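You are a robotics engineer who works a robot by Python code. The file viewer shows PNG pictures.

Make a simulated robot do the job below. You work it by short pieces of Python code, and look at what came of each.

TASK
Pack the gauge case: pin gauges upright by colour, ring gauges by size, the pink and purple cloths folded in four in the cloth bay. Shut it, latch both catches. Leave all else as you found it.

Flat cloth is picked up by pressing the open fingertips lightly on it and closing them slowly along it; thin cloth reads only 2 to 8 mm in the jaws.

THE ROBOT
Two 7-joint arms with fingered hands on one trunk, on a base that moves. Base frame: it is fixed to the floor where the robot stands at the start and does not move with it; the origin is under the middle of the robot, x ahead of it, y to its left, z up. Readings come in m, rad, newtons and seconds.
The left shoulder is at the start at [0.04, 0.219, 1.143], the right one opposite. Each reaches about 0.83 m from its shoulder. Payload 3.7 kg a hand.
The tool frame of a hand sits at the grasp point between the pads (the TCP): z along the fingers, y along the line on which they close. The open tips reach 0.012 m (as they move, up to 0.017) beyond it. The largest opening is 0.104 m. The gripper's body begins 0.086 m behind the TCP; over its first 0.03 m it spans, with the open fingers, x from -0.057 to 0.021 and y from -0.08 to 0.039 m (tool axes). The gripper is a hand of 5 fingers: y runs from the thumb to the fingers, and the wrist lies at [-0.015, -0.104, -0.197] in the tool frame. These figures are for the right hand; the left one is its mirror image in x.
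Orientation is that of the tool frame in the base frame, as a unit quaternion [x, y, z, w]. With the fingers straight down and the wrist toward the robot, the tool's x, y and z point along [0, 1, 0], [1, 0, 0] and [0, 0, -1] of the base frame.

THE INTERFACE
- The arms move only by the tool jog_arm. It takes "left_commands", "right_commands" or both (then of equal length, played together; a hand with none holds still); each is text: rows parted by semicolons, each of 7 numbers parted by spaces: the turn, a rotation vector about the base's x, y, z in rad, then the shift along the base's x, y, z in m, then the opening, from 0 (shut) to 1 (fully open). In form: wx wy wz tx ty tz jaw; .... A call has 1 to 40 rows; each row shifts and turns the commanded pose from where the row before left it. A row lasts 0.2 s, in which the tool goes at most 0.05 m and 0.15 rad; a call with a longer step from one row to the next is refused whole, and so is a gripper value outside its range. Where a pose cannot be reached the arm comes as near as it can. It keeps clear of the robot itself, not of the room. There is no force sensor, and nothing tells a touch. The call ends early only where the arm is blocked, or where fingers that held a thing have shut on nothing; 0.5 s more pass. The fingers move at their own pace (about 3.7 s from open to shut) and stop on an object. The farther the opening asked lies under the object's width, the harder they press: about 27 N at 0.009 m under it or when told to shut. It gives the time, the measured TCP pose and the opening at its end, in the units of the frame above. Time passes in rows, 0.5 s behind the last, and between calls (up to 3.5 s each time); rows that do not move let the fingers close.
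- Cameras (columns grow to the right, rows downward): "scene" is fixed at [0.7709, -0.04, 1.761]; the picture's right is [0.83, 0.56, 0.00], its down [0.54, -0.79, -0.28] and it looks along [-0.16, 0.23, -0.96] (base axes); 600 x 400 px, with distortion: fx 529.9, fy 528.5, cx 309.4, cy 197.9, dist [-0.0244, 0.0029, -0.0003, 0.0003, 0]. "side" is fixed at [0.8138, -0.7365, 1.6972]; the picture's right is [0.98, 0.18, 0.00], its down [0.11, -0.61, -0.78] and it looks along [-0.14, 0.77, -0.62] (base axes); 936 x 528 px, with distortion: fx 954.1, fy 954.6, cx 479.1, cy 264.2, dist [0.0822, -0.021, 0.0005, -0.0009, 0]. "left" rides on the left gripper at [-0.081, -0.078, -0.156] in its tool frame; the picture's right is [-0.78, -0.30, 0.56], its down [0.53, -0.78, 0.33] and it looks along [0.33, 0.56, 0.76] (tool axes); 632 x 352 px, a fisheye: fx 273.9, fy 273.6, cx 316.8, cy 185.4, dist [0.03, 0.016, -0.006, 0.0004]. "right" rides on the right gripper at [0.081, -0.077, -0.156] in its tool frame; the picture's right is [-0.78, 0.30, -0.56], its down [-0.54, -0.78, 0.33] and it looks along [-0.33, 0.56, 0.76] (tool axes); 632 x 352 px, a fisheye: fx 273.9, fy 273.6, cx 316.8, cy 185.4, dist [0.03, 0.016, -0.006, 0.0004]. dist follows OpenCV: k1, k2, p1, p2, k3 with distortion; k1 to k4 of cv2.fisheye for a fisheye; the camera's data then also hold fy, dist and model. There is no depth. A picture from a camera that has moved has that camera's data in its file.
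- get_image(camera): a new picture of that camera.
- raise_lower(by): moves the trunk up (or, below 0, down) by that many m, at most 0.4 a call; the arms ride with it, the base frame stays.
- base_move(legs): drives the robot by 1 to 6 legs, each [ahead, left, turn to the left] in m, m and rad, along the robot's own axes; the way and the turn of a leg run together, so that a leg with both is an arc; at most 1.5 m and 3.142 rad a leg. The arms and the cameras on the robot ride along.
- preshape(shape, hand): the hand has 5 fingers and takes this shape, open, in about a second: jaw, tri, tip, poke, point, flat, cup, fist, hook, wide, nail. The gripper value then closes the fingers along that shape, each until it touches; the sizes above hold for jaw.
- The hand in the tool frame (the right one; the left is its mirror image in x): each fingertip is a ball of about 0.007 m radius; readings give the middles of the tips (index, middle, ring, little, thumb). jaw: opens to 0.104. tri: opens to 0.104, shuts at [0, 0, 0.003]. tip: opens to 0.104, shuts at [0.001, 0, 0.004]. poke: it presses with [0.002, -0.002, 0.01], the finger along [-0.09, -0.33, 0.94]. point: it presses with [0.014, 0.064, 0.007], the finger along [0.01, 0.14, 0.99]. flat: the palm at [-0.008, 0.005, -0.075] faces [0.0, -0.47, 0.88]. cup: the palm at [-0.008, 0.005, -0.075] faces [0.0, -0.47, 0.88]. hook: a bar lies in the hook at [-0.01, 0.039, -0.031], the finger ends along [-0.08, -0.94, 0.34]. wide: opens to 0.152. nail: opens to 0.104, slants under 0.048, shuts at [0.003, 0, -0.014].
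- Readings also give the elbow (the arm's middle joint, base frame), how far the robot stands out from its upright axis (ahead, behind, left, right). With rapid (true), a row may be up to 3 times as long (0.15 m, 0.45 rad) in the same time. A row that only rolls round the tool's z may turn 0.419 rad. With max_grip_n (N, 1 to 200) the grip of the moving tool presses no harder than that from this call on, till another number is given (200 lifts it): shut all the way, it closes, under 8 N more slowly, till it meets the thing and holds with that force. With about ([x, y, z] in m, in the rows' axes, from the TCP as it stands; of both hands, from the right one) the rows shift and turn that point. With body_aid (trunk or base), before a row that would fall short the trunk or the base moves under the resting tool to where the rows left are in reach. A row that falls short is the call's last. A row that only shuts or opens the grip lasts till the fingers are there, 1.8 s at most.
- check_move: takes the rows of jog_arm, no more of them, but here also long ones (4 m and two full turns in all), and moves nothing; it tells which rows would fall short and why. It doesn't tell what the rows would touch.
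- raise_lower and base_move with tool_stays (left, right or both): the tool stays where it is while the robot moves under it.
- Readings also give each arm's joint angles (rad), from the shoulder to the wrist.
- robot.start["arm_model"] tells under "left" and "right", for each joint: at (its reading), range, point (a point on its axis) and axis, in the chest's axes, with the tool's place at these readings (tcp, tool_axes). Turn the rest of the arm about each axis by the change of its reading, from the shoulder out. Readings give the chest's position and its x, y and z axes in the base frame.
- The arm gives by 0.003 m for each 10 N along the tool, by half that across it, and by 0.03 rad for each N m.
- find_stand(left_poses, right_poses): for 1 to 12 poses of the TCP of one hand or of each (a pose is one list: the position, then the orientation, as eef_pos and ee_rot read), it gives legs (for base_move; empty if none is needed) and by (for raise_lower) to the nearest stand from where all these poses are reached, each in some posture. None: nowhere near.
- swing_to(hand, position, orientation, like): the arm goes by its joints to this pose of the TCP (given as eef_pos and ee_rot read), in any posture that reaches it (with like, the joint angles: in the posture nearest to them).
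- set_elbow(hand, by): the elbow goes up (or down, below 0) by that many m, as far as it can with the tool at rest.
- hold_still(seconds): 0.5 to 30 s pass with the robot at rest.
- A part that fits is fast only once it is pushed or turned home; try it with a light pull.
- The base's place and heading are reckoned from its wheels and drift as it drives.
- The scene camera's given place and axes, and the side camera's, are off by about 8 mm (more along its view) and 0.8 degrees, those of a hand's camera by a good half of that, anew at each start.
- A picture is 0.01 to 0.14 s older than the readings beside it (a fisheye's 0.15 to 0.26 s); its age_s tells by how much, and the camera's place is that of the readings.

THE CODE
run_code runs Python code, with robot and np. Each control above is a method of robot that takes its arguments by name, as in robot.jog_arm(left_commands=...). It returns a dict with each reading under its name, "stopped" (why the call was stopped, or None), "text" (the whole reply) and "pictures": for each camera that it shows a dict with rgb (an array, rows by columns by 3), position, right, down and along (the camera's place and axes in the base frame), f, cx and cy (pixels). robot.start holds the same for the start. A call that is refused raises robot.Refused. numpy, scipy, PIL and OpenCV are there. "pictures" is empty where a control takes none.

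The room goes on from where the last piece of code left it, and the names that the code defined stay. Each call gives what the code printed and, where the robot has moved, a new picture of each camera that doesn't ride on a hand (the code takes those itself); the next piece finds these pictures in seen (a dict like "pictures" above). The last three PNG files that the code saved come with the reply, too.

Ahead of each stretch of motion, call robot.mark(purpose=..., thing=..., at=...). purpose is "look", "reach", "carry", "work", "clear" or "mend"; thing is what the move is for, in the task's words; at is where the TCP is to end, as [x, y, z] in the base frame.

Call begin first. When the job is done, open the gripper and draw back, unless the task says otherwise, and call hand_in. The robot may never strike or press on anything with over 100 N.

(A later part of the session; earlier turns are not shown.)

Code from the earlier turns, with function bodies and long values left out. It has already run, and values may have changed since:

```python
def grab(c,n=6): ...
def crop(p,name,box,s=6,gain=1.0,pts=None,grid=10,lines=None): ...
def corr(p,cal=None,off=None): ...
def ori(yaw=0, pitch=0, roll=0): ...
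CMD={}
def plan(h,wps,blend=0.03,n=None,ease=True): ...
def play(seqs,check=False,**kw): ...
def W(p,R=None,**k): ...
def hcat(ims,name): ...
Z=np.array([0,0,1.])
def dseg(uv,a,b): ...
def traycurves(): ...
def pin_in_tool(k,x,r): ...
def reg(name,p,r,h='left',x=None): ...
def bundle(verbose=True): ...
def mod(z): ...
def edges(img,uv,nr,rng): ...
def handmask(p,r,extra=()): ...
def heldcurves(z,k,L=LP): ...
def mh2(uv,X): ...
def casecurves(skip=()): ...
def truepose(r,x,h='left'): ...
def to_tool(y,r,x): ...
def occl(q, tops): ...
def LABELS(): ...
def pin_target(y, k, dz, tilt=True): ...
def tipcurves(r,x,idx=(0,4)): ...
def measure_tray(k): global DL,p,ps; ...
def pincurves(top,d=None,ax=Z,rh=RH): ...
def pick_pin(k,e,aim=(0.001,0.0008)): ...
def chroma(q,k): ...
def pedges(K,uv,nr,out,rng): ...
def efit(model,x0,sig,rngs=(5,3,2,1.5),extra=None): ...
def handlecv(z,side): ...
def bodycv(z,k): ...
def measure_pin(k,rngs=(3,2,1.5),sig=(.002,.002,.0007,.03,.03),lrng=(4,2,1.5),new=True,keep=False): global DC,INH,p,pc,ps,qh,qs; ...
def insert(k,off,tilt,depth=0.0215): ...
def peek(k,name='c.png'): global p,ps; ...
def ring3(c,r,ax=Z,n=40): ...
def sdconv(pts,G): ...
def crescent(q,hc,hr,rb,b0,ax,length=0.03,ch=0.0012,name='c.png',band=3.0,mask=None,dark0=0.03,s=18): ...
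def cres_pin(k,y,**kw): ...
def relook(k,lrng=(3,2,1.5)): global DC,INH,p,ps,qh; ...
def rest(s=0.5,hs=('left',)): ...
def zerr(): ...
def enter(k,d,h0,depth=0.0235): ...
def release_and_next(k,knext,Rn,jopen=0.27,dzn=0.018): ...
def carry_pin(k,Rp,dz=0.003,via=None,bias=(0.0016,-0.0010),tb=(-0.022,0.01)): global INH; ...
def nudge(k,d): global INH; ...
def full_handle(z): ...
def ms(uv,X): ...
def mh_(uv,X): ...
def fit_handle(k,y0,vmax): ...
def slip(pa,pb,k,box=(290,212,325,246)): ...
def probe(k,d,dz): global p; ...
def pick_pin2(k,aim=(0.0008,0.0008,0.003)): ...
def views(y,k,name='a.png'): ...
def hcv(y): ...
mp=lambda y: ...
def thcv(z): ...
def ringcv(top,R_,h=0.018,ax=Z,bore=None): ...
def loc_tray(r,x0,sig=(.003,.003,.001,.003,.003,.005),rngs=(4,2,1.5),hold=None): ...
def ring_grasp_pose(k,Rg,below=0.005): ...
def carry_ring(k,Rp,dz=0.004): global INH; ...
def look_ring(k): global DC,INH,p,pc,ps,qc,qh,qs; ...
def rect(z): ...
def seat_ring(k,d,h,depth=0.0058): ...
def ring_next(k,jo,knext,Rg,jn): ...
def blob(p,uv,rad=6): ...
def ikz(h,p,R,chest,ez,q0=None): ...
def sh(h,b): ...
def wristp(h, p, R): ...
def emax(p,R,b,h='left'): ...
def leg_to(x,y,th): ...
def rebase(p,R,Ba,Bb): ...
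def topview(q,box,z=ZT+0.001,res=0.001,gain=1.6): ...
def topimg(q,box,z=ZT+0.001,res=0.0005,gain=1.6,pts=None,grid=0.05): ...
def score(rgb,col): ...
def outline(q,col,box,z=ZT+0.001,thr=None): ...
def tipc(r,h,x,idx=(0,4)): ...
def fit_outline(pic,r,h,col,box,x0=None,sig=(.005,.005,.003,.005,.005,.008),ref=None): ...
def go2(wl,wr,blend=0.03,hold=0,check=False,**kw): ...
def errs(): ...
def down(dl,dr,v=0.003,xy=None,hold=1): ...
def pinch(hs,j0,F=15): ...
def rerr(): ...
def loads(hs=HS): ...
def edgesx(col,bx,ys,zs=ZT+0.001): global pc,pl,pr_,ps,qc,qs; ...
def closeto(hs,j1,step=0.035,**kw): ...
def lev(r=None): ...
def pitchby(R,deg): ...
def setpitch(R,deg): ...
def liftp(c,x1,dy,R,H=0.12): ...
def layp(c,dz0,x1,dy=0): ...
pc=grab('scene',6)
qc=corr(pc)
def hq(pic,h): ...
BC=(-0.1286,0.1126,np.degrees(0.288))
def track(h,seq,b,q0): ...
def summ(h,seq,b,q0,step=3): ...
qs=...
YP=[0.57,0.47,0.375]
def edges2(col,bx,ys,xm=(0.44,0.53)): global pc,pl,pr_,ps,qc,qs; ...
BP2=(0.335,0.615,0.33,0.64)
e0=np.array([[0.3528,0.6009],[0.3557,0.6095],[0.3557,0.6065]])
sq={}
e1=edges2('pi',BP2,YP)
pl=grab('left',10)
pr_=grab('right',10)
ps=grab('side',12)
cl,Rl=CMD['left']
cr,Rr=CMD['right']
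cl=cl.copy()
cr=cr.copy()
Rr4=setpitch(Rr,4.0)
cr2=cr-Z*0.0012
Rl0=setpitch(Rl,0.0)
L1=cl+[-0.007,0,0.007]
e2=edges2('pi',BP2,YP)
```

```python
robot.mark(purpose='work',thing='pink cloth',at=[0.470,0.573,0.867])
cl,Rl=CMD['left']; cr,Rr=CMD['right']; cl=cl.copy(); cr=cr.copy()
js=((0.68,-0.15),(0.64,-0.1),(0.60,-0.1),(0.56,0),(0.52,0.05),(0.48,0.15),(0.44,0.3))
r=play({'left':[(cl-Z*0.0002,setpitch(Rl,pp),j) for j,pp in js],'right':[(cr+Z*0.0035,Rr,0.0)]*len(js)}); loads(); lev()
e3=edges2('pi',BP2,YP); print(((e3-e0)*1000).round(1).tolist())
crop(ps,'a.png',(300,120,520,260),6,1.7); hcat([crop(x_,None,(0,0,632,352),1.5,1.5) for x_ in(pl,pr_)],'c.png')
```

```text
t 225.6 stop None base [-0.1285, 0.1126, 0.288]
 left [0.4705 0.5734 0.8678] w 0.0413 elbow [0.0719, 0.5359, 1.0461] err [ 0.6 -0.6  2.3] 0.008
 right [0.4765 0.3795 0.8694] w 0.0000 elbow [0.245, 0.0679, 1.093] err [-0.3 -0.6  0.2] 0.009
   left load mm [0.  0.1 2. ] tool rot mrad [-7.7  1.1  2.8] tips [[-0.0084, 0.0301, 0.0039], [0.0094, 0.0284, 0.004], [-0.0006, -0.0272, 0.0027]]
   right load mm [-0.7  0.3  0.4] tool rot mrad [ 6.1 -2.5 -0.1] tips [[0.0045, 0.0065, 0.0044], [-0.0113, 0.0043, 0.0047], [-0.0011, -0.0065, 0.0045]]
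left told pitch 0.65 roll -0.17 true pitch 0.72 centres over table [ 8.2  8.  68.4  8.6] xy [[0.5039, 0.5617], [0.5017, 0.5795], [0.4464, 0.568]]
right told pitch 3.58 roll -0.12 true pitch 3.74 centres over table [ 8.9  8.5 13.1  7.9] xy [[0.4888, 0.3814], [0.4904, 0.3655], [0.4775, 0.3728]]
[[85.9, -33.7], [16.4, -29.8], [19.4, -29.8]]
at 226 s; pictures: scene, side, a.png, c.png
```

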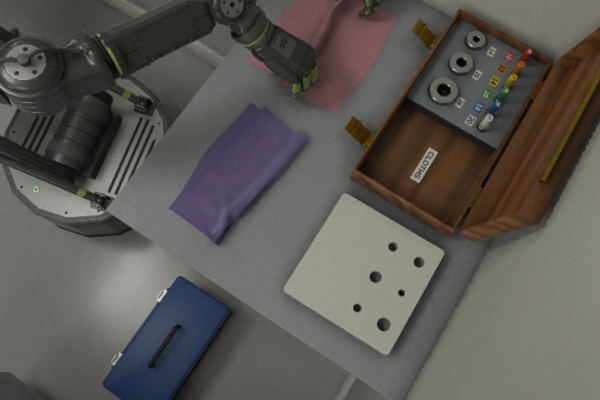

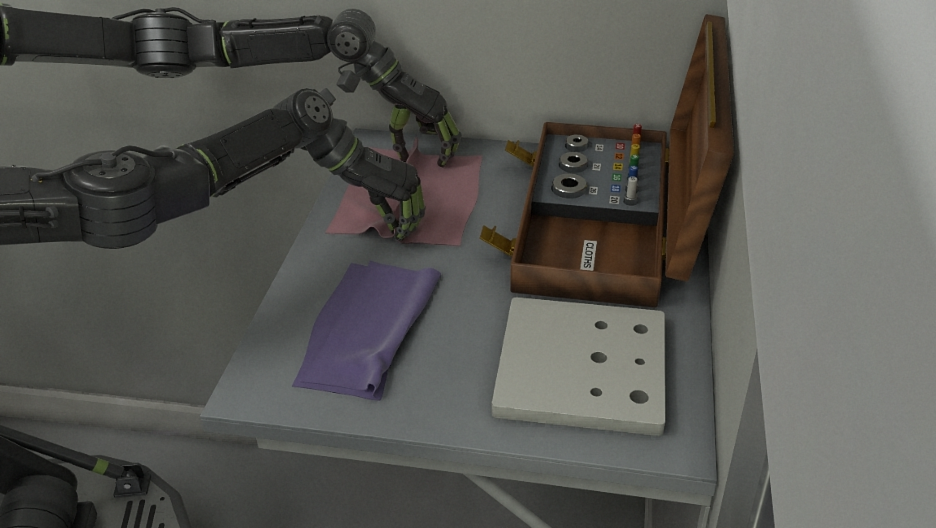

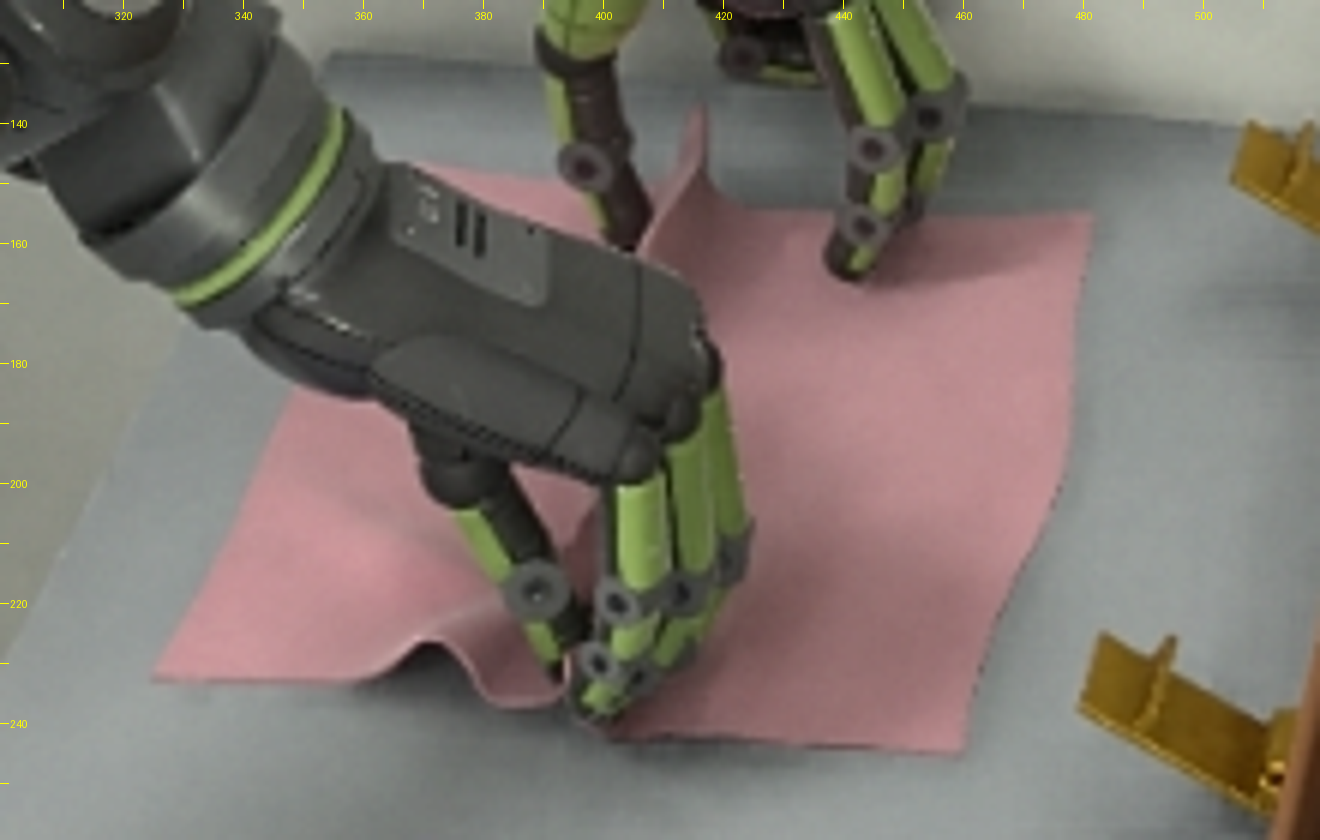

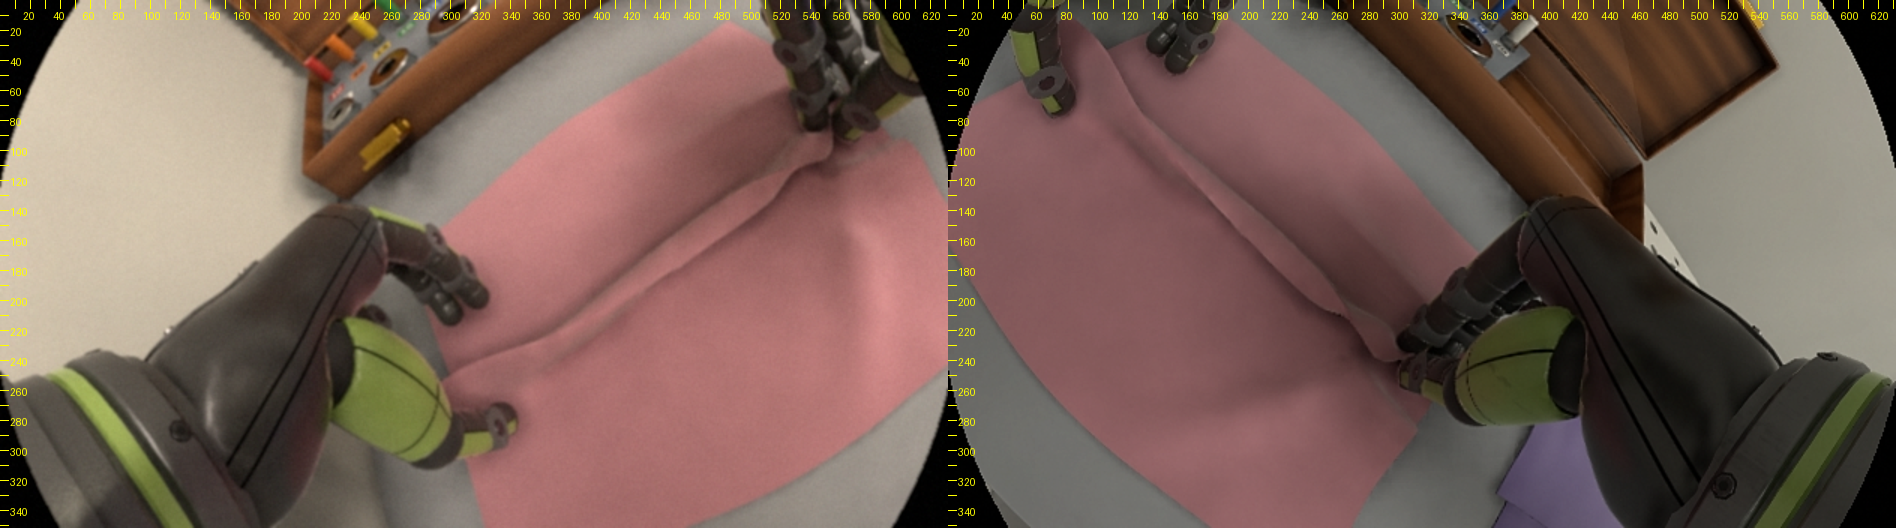

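```python
cl,Rl=CMD['left']; cl=cl.copy()
js=((0.40,0.4),(0.36,0.5),(0.32,0.6),(0.28,0.7),(0.0,0.7))
r=play({'left':[(cl+Z*0.0007,setpitch(Rl,pp),j) for j,pp in js]},max_grip_n=15); loads(); lev()
e4=edges2('pi',BP2,[0.55,0.47,0.375],xm=(0.43,0.53)); print(e4.round(4).tolist())
crop(ps,'a.png',(300,120,520,260),6,1.7); hcat([crop(x_,None,(0,0,632,352),1.5,1.5) for x_ in(pl,pr_)],'c.png')
```

```text
t 227.4 stop None base [-0.1286, 0.1126, 0.288]
 left [0.4701 0.5736 0.8663] w 0.0145 elbow [0.071, 0.5362, 1.046] err [ 0.2 -0.4  0.1] 0.006
   left load mm [-0.4  0.3 -0.2] tool rot mrad [2.1 1.2 2.8] tips [[-0.0075, 0.0101, 0.0019], [0.0092, 0.0106, 0.0005], [-0.0002, -0.0038, -0.0009]]
   right load mm [-0.6  0.5  0.3] tool rot mrad [ 6.1 -2.5 -0.1] tips [[0.0045, 0.0065, 0.0044], [-0.0113, 0.0043, 0.0047], [-0.0011, -0.0065, 0.0045]]
left told pitch 0.48 roll -0.17 true pitch 0.56 centres over table [ 8.4  9.7 74.5 11. ] xy [[0.4834, 0.5623], [0.4835, 0.579], [0.4693, 0.5692]]
right told pitch 3.58 roll -0.12 true pitch 3.74 centres over table [ 8.8  8.4 13.   7.8] xy [[0.4889, 0.3816], [0.4905, 0.3657], [0.4776, 0.373]]
[[0.397, 0.5694], [0.3825, 0.5804], [0.3692, 0.5769]]
at 228 s; pictures: scene, side, a.png, c.png
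```

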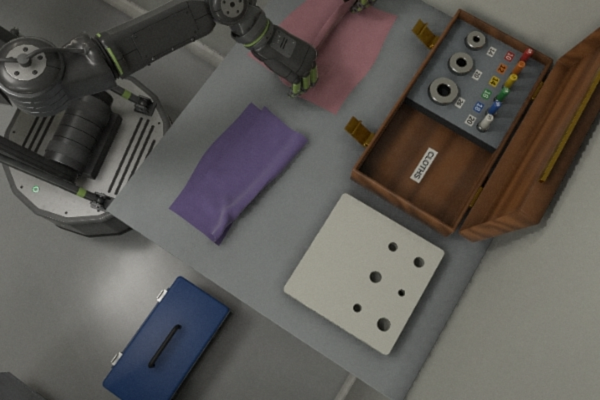

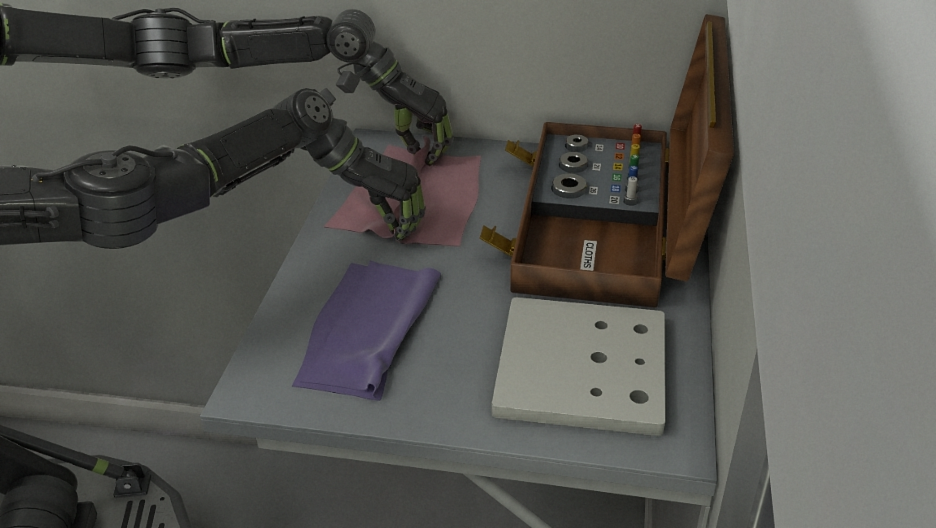

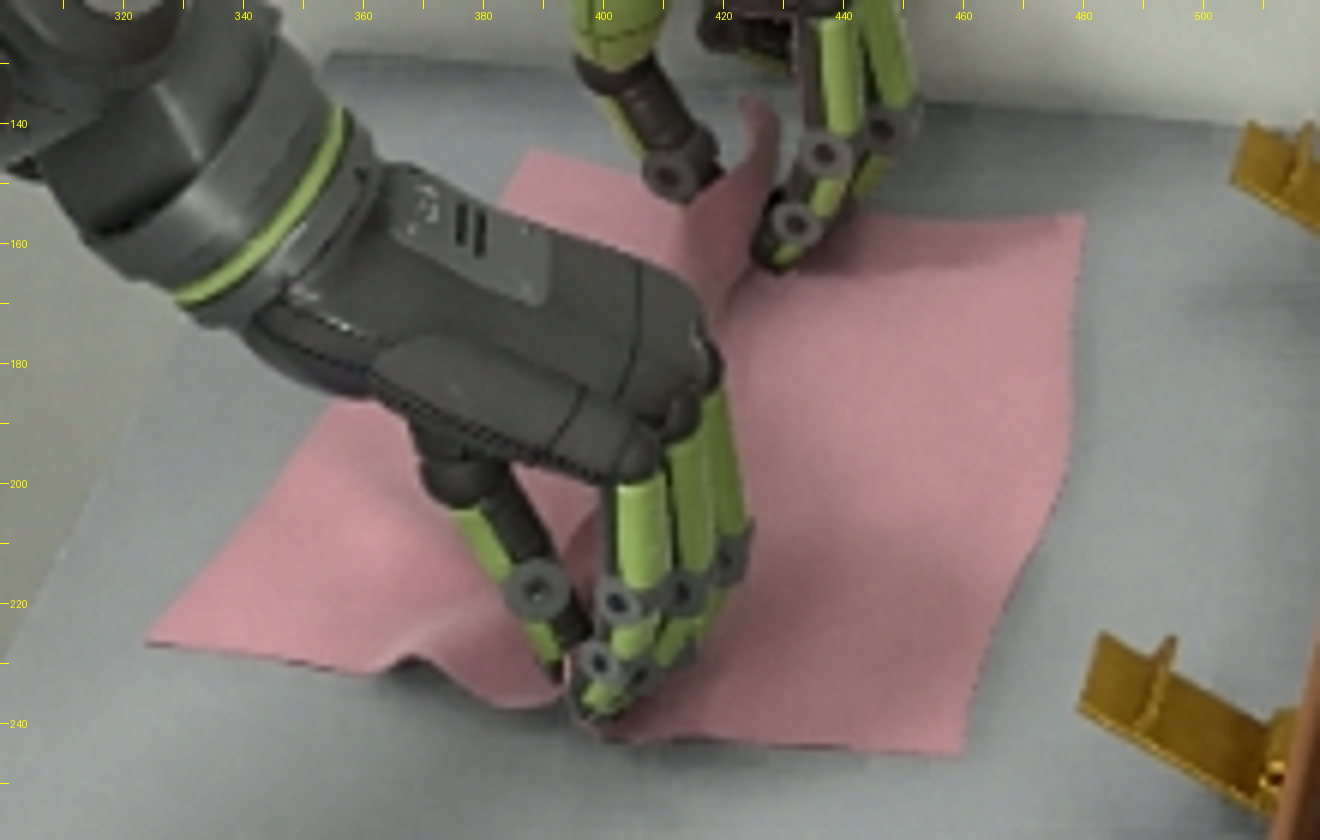

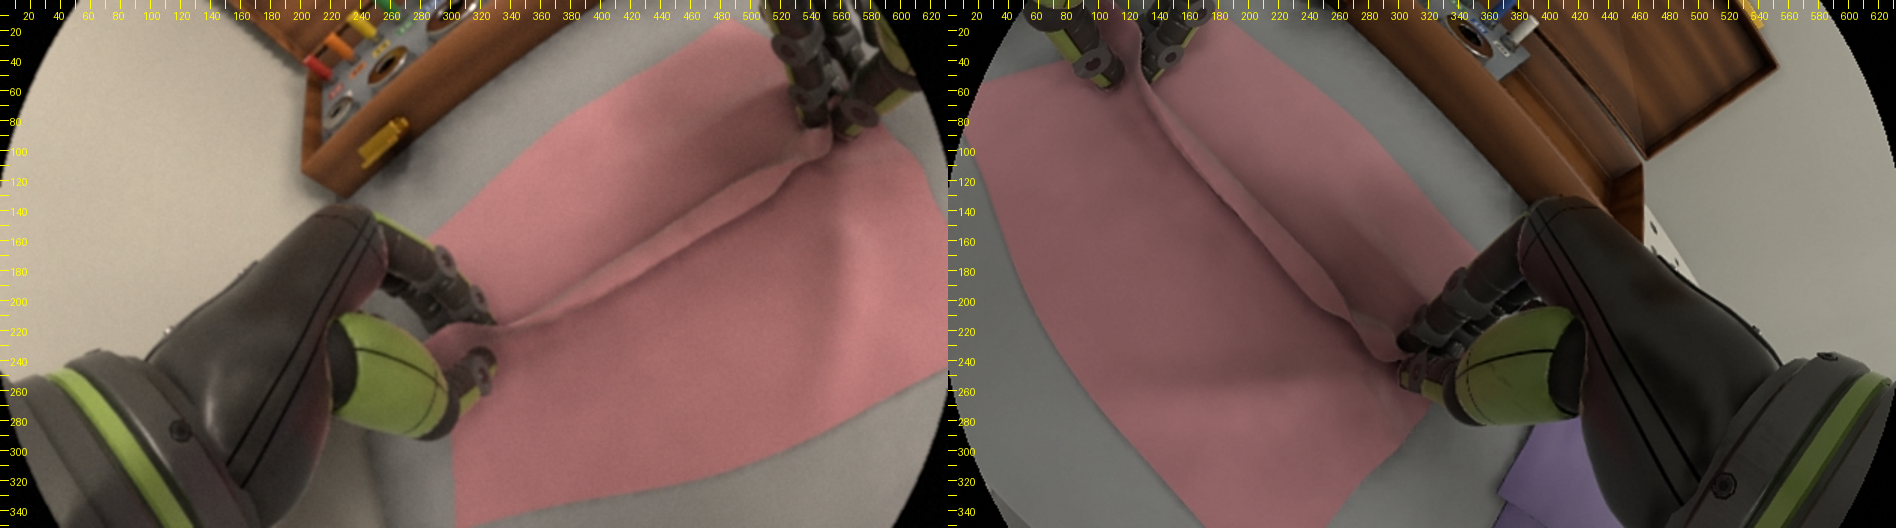

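```python
robot.mark(purpose='mend',thing='pink cloth',at=[0.483,0.573,0.866])
cl,Rl=CMD['left']; cr,Rr=CMD['right']; cl=cl.copy(); cr=cr.copy()
def P3(c,dx,z,dy=0): return np.array([c[0]+dx,c[1]+dy,z])
Rl5=setpitch(Rl,-5); Rr6=setpitch(Rr,6)
sl=[(P3(cl,0.001,0.871),Rl,0.0),(P3(cl,0.005,0.872),Rl,0.26)]+[(P3(cl,dx,0.873),Rl5,0.26) for dx in(0.008,0.011,0.013,0.013)]+[(P3(cl,0.013,z),Rl5,0.26) for z in(0.870,0.8677,0.8677)]
sr=[(P3(cr,0,0.873),Rr,0.0),(P3(cr,-0.002,0.874),Rr,0.22)]+[(P3(cr,dx,0.875),Rr6,0.22) for dx in(-0.005,-0.007,-0.009,-0.009)]+[(P3(cr,-0.009,z),Rr6,0.22) for z in(0.872,0.869,0.869)]
r=play({'left':sl,'right':sr}); loads(); lev()
e5=edges2('pi',BP2,[0.55,0.47,0.385],xm=(0.43,0.53)); print(e5.round(4).tolist())
crop(ps,'a.png',(300,120,520,260),6,1.7); hcat([crop(x_,None,(0,0,632,352),1.5,1.5) for x_ in(pl,pr_)],'c.png')
```

```text
t 229.8 stop None base [-0.1286, 0.1126, 0.288]
 left [0.4846 0.5741 0.8696] w 0.0281 elbow [0.1138, 0.4941, 1.083] err [1.7 0.1 1.9] 0.009
 right [0.4665 0.3801 0.8705] w 0.0224 elbow [0.25, 0.0582, 1.093] err [-1.3 -0.   1.5] 0.006
   left load mm [1.1 0.8 1.6] tool rot mrad [-9.7 -0.1 -1.3] tips [[-0.009, 0.0204, 0.0035], [0.0093, 0.02, 0.0039], [0.0, -0.0229, 0.0031]]
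   right load mm [-1.7  0.9  1.7] tool rot mrad [ 0.3  4.  -0.1] tips [[0.0062, 0.0195, 0.004], [-0.011, 0.0191, 0.0048], [0.0002, -0.0184, 0.0024]]
left told pitch -4.54 roll -0.24 true pitch -4.47 centres over table [ 8.4  7.9 69.5 12.1] xy [[0.508, 0.5616], [0.5069, 0.5799], [0.4646, 0.5693]]
right told pitch 5.91 roll 0.24 true pitch 6.08 centres over table [12.1 11.2 16.3  9.6] xy [[0.491, 0.3868], [0.4948, 0.37], [0.4557, 0.3719]]
[[0.399, 0.573], [0.3818, 0.583], [0.3633, 0.577]]
at 230 s; pictures: scene, side, a.png, c.png
```

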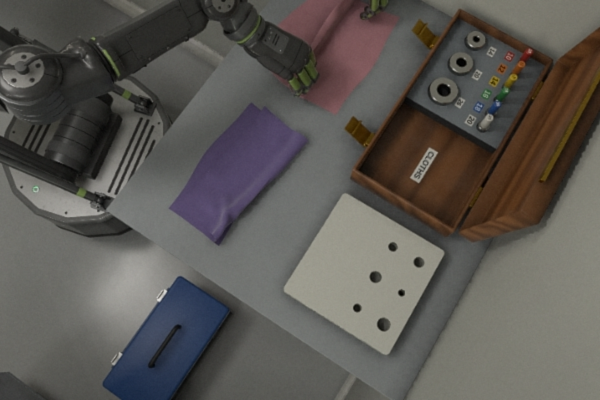

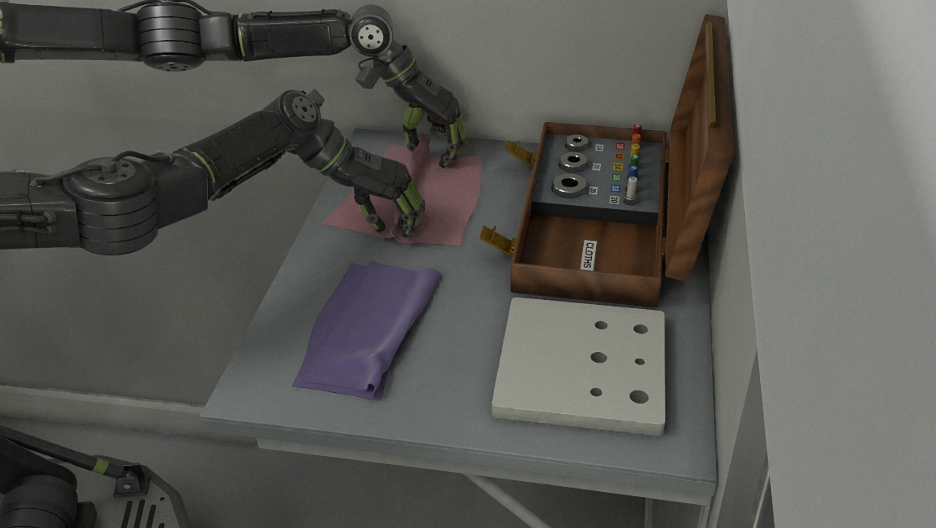

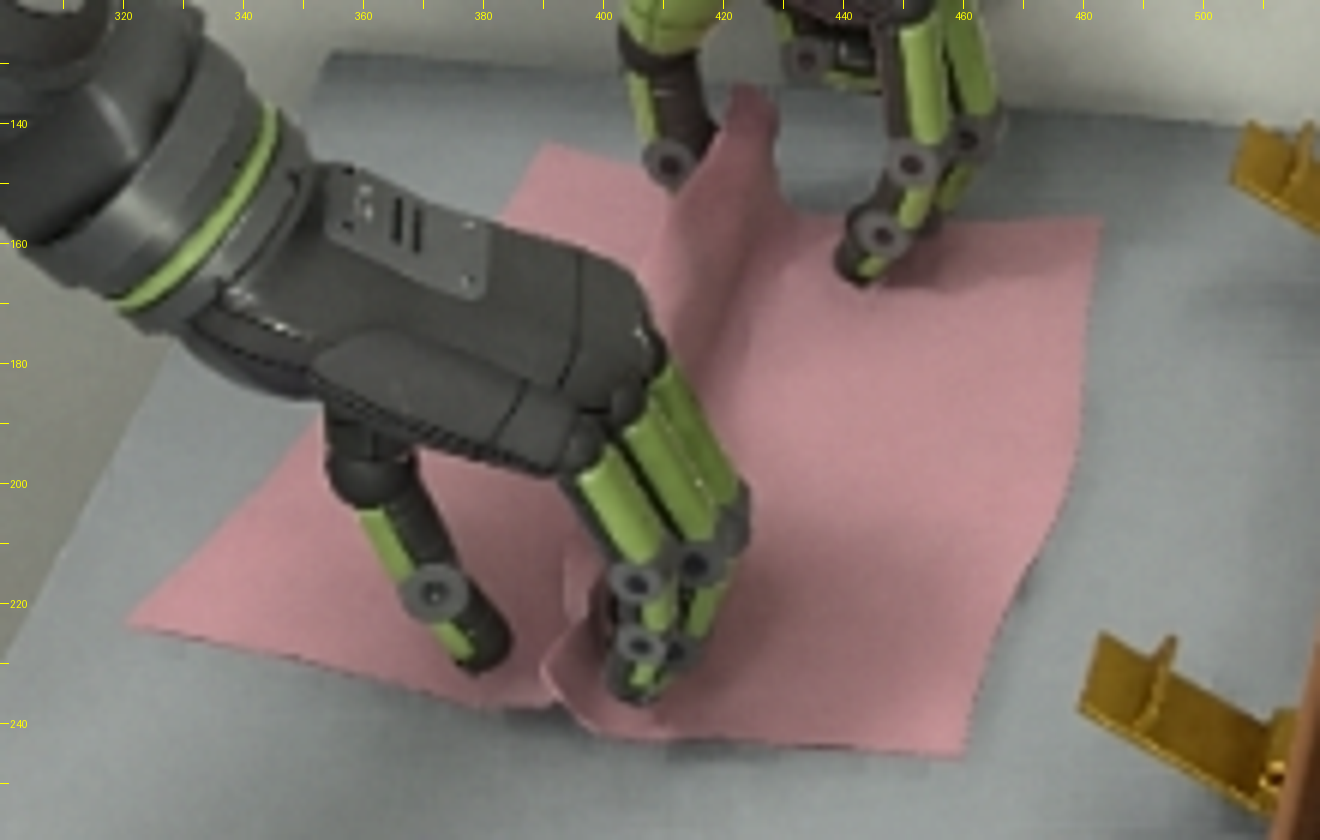

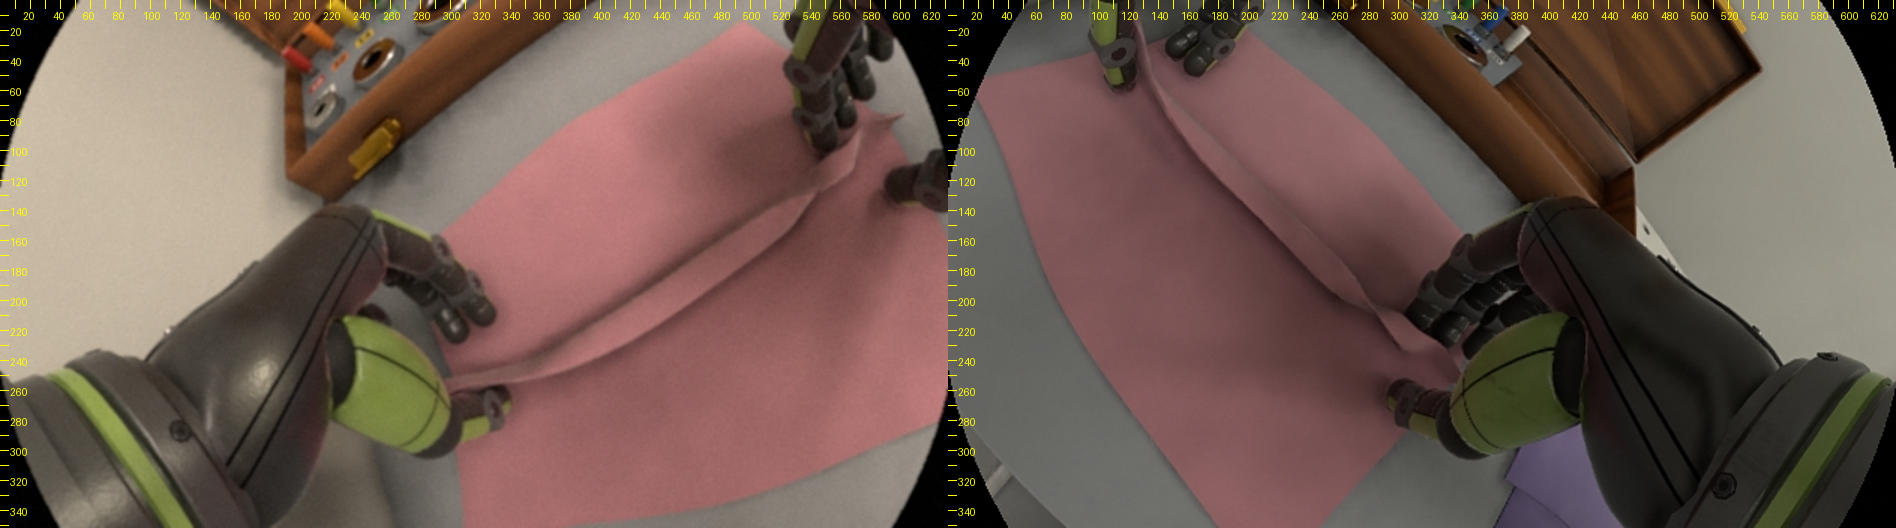

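```python
robot.mark(purpose='work',thing='pink cloth',at=[0.483,0.573,0.866])
cl,Rl=CMD['left']; cr,Rr=CMD['right']; cl=cl.copy(); cr=cr.copy()
sl=[(P3(cl,-0.0005*i,z),Rl,0.0) for i,z in enumerate((0.8677,0.8672,0.8666,0.866,0.8657,0.8657,0.8657))]
sr=[(P3(cr,0.0007*i,z),setpitch(Rr,pp),0.0) for i,(z,pp) in enumerate(((0.869,6),(0.8686,5.5),(0.8681,5),(0.8677,4),(0.8675,3),(0.8675,3),(0.8675,3)))]
r=play({'left':sl,'right':sr},max_grip_n=15); loads(); lev()
e6=edges2('pi',BP2,[0.55,0.47,0.385],xm=(0.43,0.53)); print(e6.round(4).tolist())
crop(ps,'a.png',(300,120,520,260),6,1.7); hcat([crop(x_,None,(0,0,632,352),1.5,1.5) for x_ in(pl,pr_)],'c.png')
```

```text
t 233.0 stop None base [-0.1285, 0.1126, 0.288]
 left [0.4824 0.5727 0.8692] w 0.0000 elbow [0.11, 0.4991, 1.0778] err [ 2.5 -1.3  3.5] 0.010
 right [0.4708 0.3803 0.8694] w 0.0000 elbow [0.2451, 0.0678, 1.094] err [-1.2  0.2  1.9] 0.001
   left load mm [ 1.9 -0.6  3.2] tool rot mrad [-11.1   1.4   1.5] tips [[-0.008, 0.0023, 0.0047], [0.0093, 0.0016, 0.0052], [0.0008, -0.0113, 0.0034]]
   right load mm [-1.6  1.1  2.1] tool rot mrad [-1.7 -0.   2.8] tips [[0.0022, 0.0027, 0.0039], [-0.0106, 0.0037, 0.0055], [-0.0025, -0.0083, 0.0035]]
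left told pitch -4.46 roll -0.17 true pitch -4.38 centres over table [ 8.2  7.7 77.9 10.5] xy [[0.4876, 0.5607], [0.4863, 0.5779], [0.4739, 0.5691]]
right told pitch 3.03 roll 0.04 true pitch 3.19 centres over table [ 9.1  7.6 11.8  8.9] xy [[0.4799, 0.379], [0.4839, 0.3668], [0.4703, 0.3719]]
[[0.4031, 0.552], [0.3888, 0.5652], [nan, 0.5637]]
at 233 s; pictures: scene, side, a.png, c.png
```

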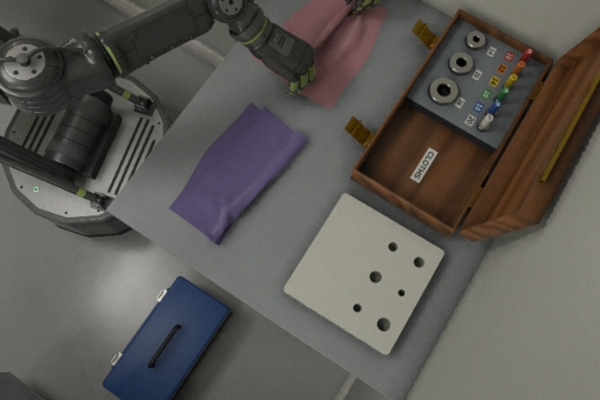

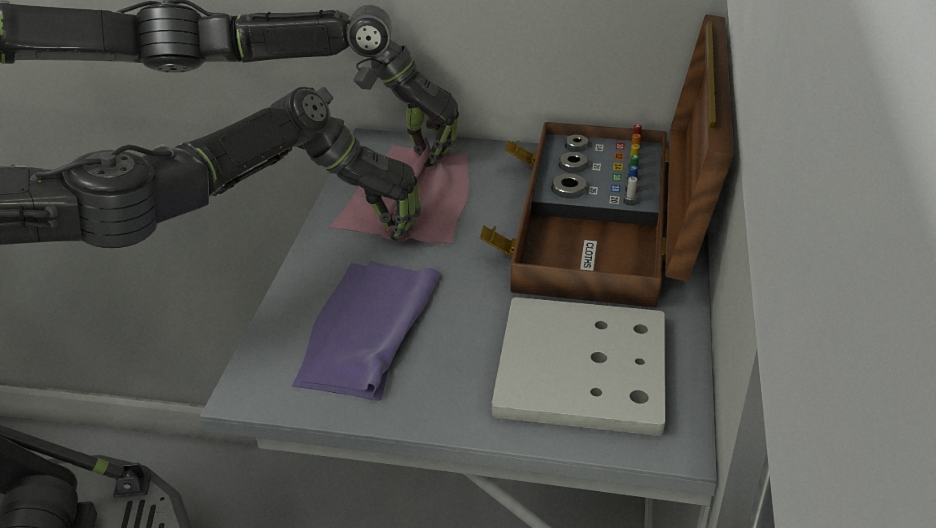

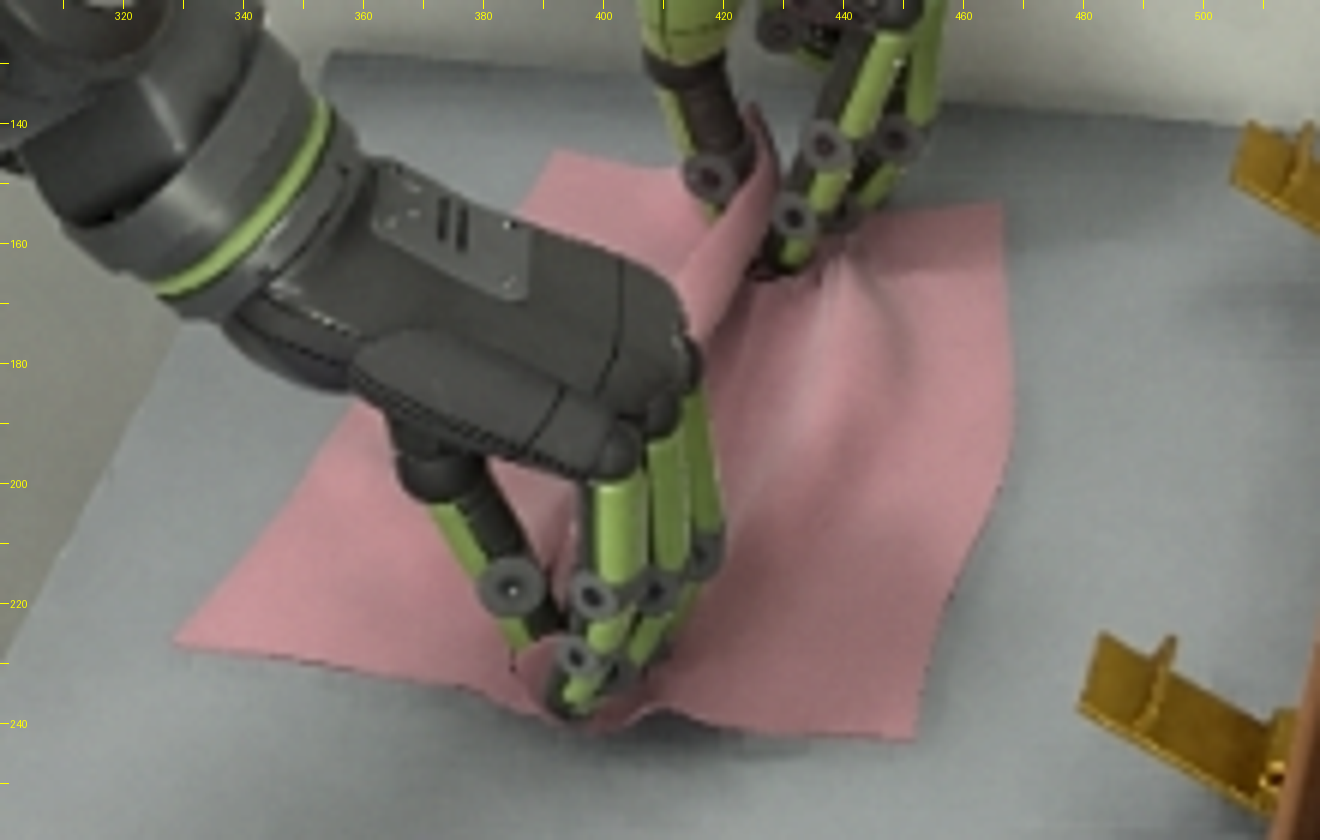

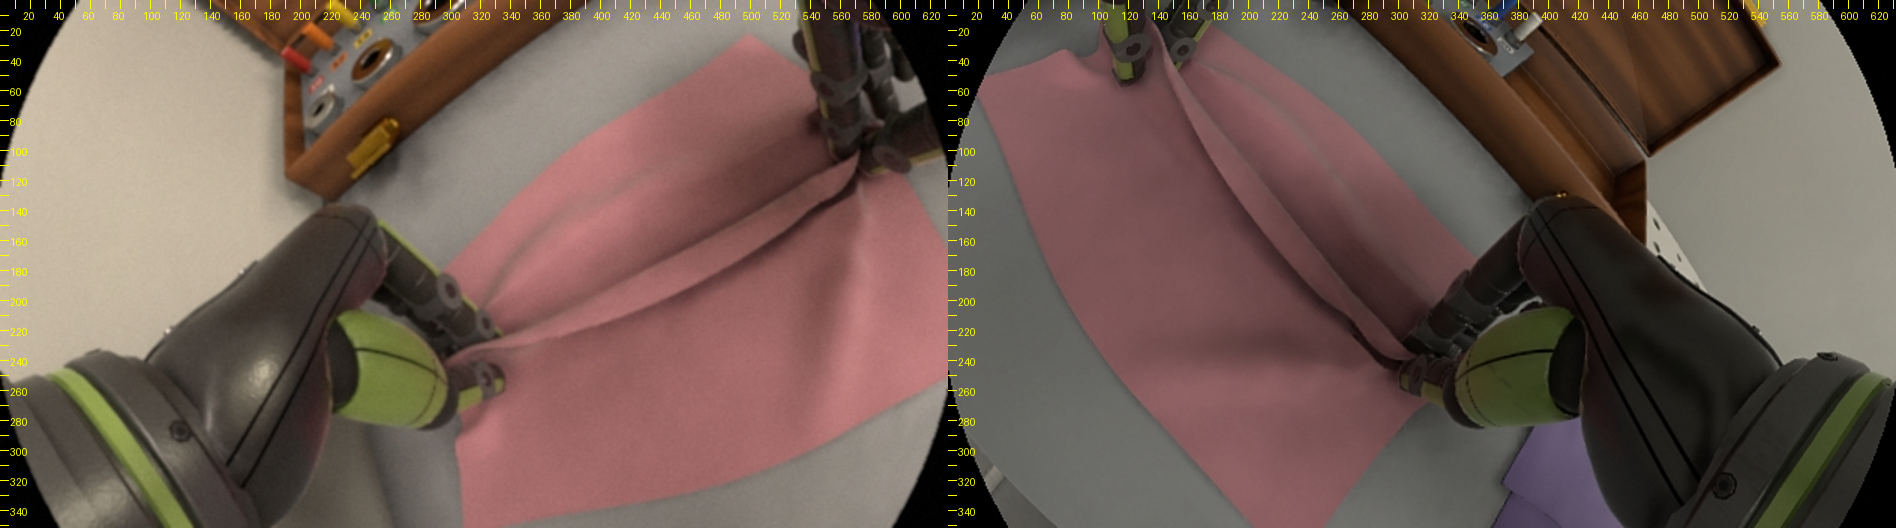

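```python
cl,cr=CMD['left'][0].copy(),CMD['right'][0].copy()
robot.mark(purpose='work',thing='pink cloth',at=[0.535,0.537,0.985])
wl=[W(cl+[0.002,-0.001,0.022],v=0.008,b=0.012),W([0.50,0.553,0.95],ori(1,6,0),v=0.018,b=0.03),W([0.535,0.538,0.982],ori(0,14,0),v=0.018)]
wr=[W(cr+[0.002,-0.003,0.022],v=0.008,b=0.012),W([0.495,0.355,0.955],ori(13,8,0),v=0.018,b=0.03),W([0.530,0.339,0.992],ori(11,14,0),v=0.018)]
t=go2(wl,wr,check=True)
if 'every row is in reach' in t:
    r=go2(wl,wr,hold=2)
    ps=grab('side',6); pl=grab('left',4); pr_=grab('right',4)
    crop(ps,'a.png',(330,60,560,270),5,1.8); hcat([crop(x_,None,(0,0,632,352),1.5,1.5) for x_ in(pl,pr_)],'c.png')
    summ('left',plan('left',[W([0.43,0.538,0.876],ori(0,6,0)),W([0.41,0.538,0.885],ori(0,0,0))]),BC,r['left_joint angles'],2)
```

```text
check: every row is in reach
left fingertips at the last pose, as now bent (base frame): [[0.538, 0.53, 0.978], [0.537, 0.547, 0.977], [0.514, 0.563, 1.043], [0.512, 0.575, 1.048], [0.525, 0.538, 0.975]]
right fingertips at the last pose, as now bent (base frame): [[0.533, 0.342, 0.989], [0.537, 0.329, 0.988], [0.534, 0.311, 0.991], [0.536, 0.297, 1.004], [0.524, 0.335, 0.986]]
t 235.7 stop None base [-0.1286, 0.1126, 0.288]
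 left [0.5352 0.537  0.9821] w 0.0000 elbow [0.098, 0.5199, 1.0851] err [ 0.2 -1.   0.1] 0.008
 right [0.5288 0.3396 0.9922] w 0.0000 elbow [0.27, 0.022, 1.153] err [-1.2  0.6  0.2] 0.004
   left [0.522 0.538 0.969] [ 1.3   0.41 -0.85  0.83  1.   -0.95 -0.05] e 0.0000 elb [0.09  0.524 1.077] 0.575 0.545
   left [0.47  0.538 0.917] [ 1.14  0.56 -0.86  1.11  0.97 -0.99  0.08] e 0.0000 elb [0.048 0.555 1.04 ] 0.541 0.58
   left [0.42  0.538 0.88 ] [ 1.05  0.66 -0.88  1.27  0.98 -1.07  0.15] e 0.0000 elb [0.016 0.573 1.025] 0.515 0.598
   left [0.41  0.538 0.885] [ 1.07  0.66 -0.88  1.28  1.   -1.14  0.15] e 0.0000 elb [0.017 0.575 1.031] 0.514 0.599
at 237 s; pictures: scene, side, a.png, c.png
```

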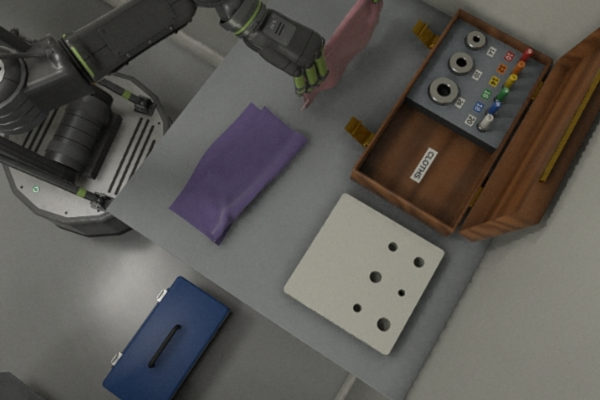

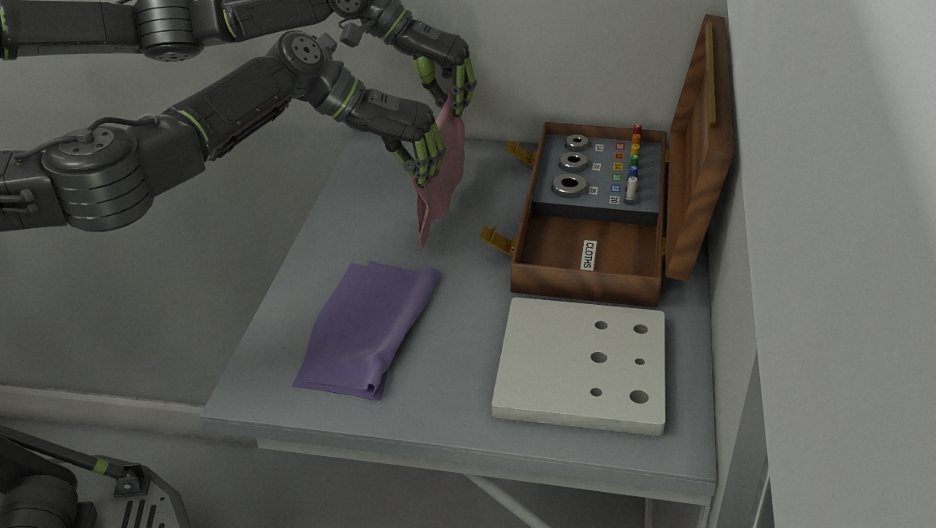

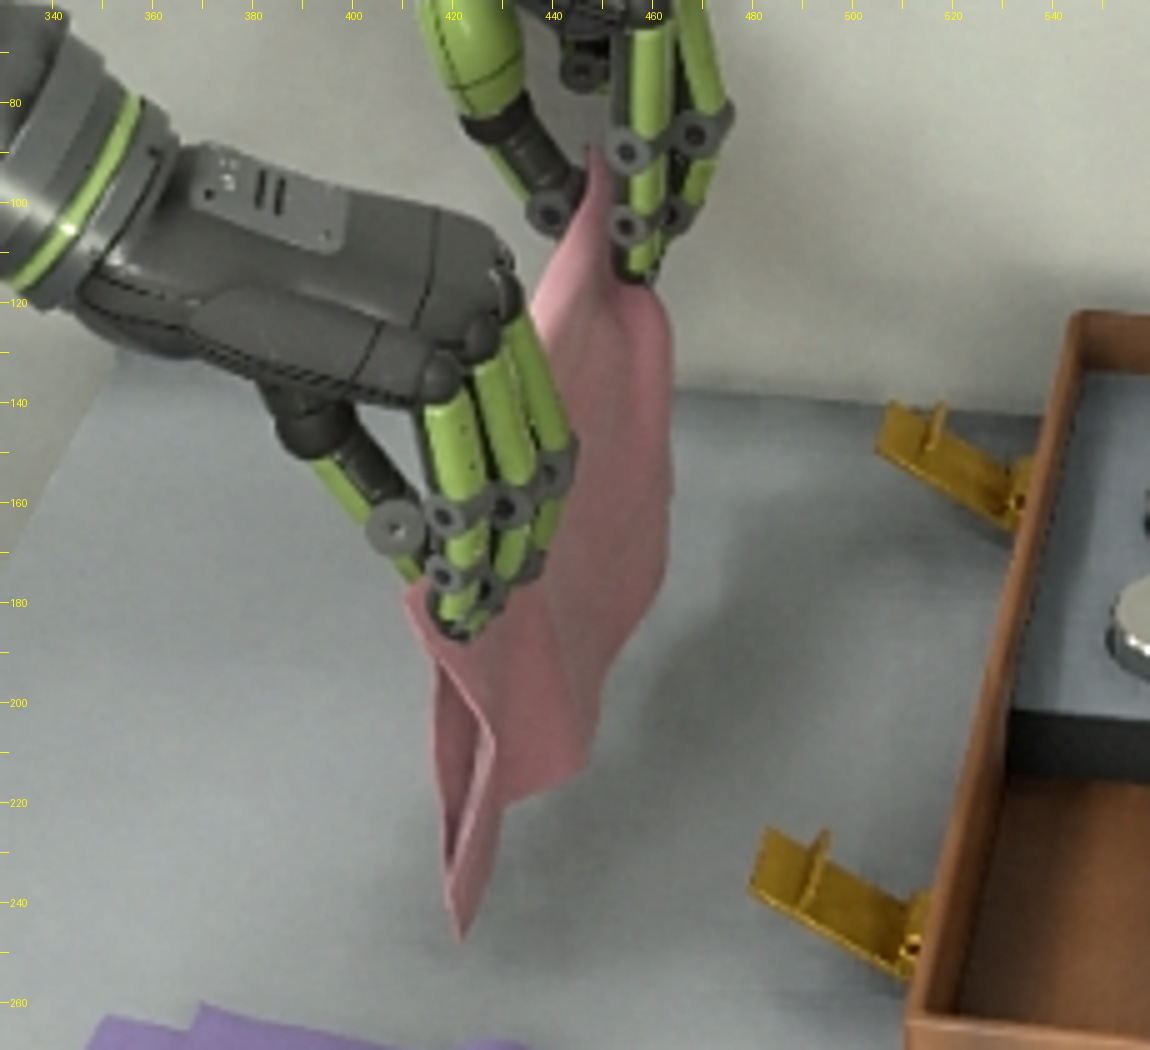

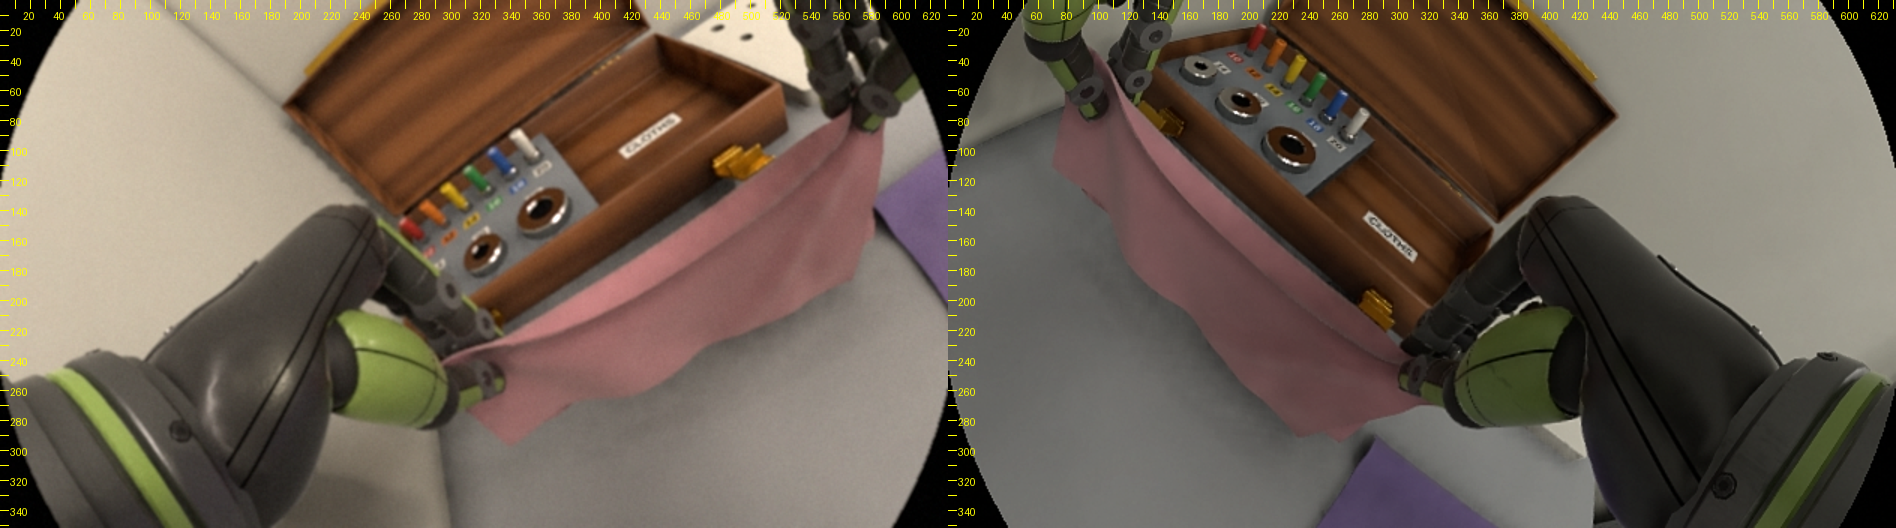

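```python
cl,cr=CMD['left'][0].copy(),CMD['right'][0].copy()
robot.mark(purpose='work',thing='pink cloth',at=[0.443,0.539,0.877])
wl=[W([0.524,0.539,0.950],ori(2,12,0),v=0.018,b=0.015),W([0.485,0.539,0.907],ori(5,8,0),v=0.016,b=0.025),W([0.443,0.539,0.877],ori(7,4,0),v=0.013)]
wr=[W([0.517,0.337,0.966],ori(13,12,0),v=0.018,b=0.015),W([0.470,0.336,0.917],ori(15,8,0),v=0.016,b=0.025),W([0.418,0.336,0.878],ori(17,4,0),v=0.013)]
t=go2(wl,wr,check=True)
if 'every row is in reach' in t:
    r=go2(wl,wr,hold=1)
    ps=grab('side',6); pl=grab('left',4); pr_=grab('right',4)
    crop(ps,'a.png',(290,110,520,280),5,1.8); hcat([crop(x_,None,(0,0,632,352),1.5,1.5) for x_ in(pl,pr_)],'c.png')
```

```text
check: every row is in reach
left fingertips at the last pose, as now bent (base frame): [[0.446, 0.531, 0.873], [0.443, 0.548, 0.872], [0.431, 0.563, 0.941], [0.428, 0.575, 0.946], [0.433, 0.538, 0.872]]
right fingertips at the last pose, as now bent (base frame): [[0.42, 0.339, 0.874], [0.425, 0.327, 0.873], [0.425, 0.309, 0.877], [0.43, 0.296, 0.89], [0.411, 0.331, 0.874]]
t 239.5 stop None base [-0.1285, 0.1126, 0.288]
 left [0.4435 0.5362 0.8776] w 0.0000 elbow [0.031, 0.5628, 1.0229] err [ 0.5 -2.8  0.6] 0.014
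 right [0.4179 0.3372 0.8792] w 0.0000 elbow [0.2752, -0.0048, 1.0978] err [-0.1  1.2  1.2] 0.006
at 240 s; pictures: scene, side, a.png, c.png
```

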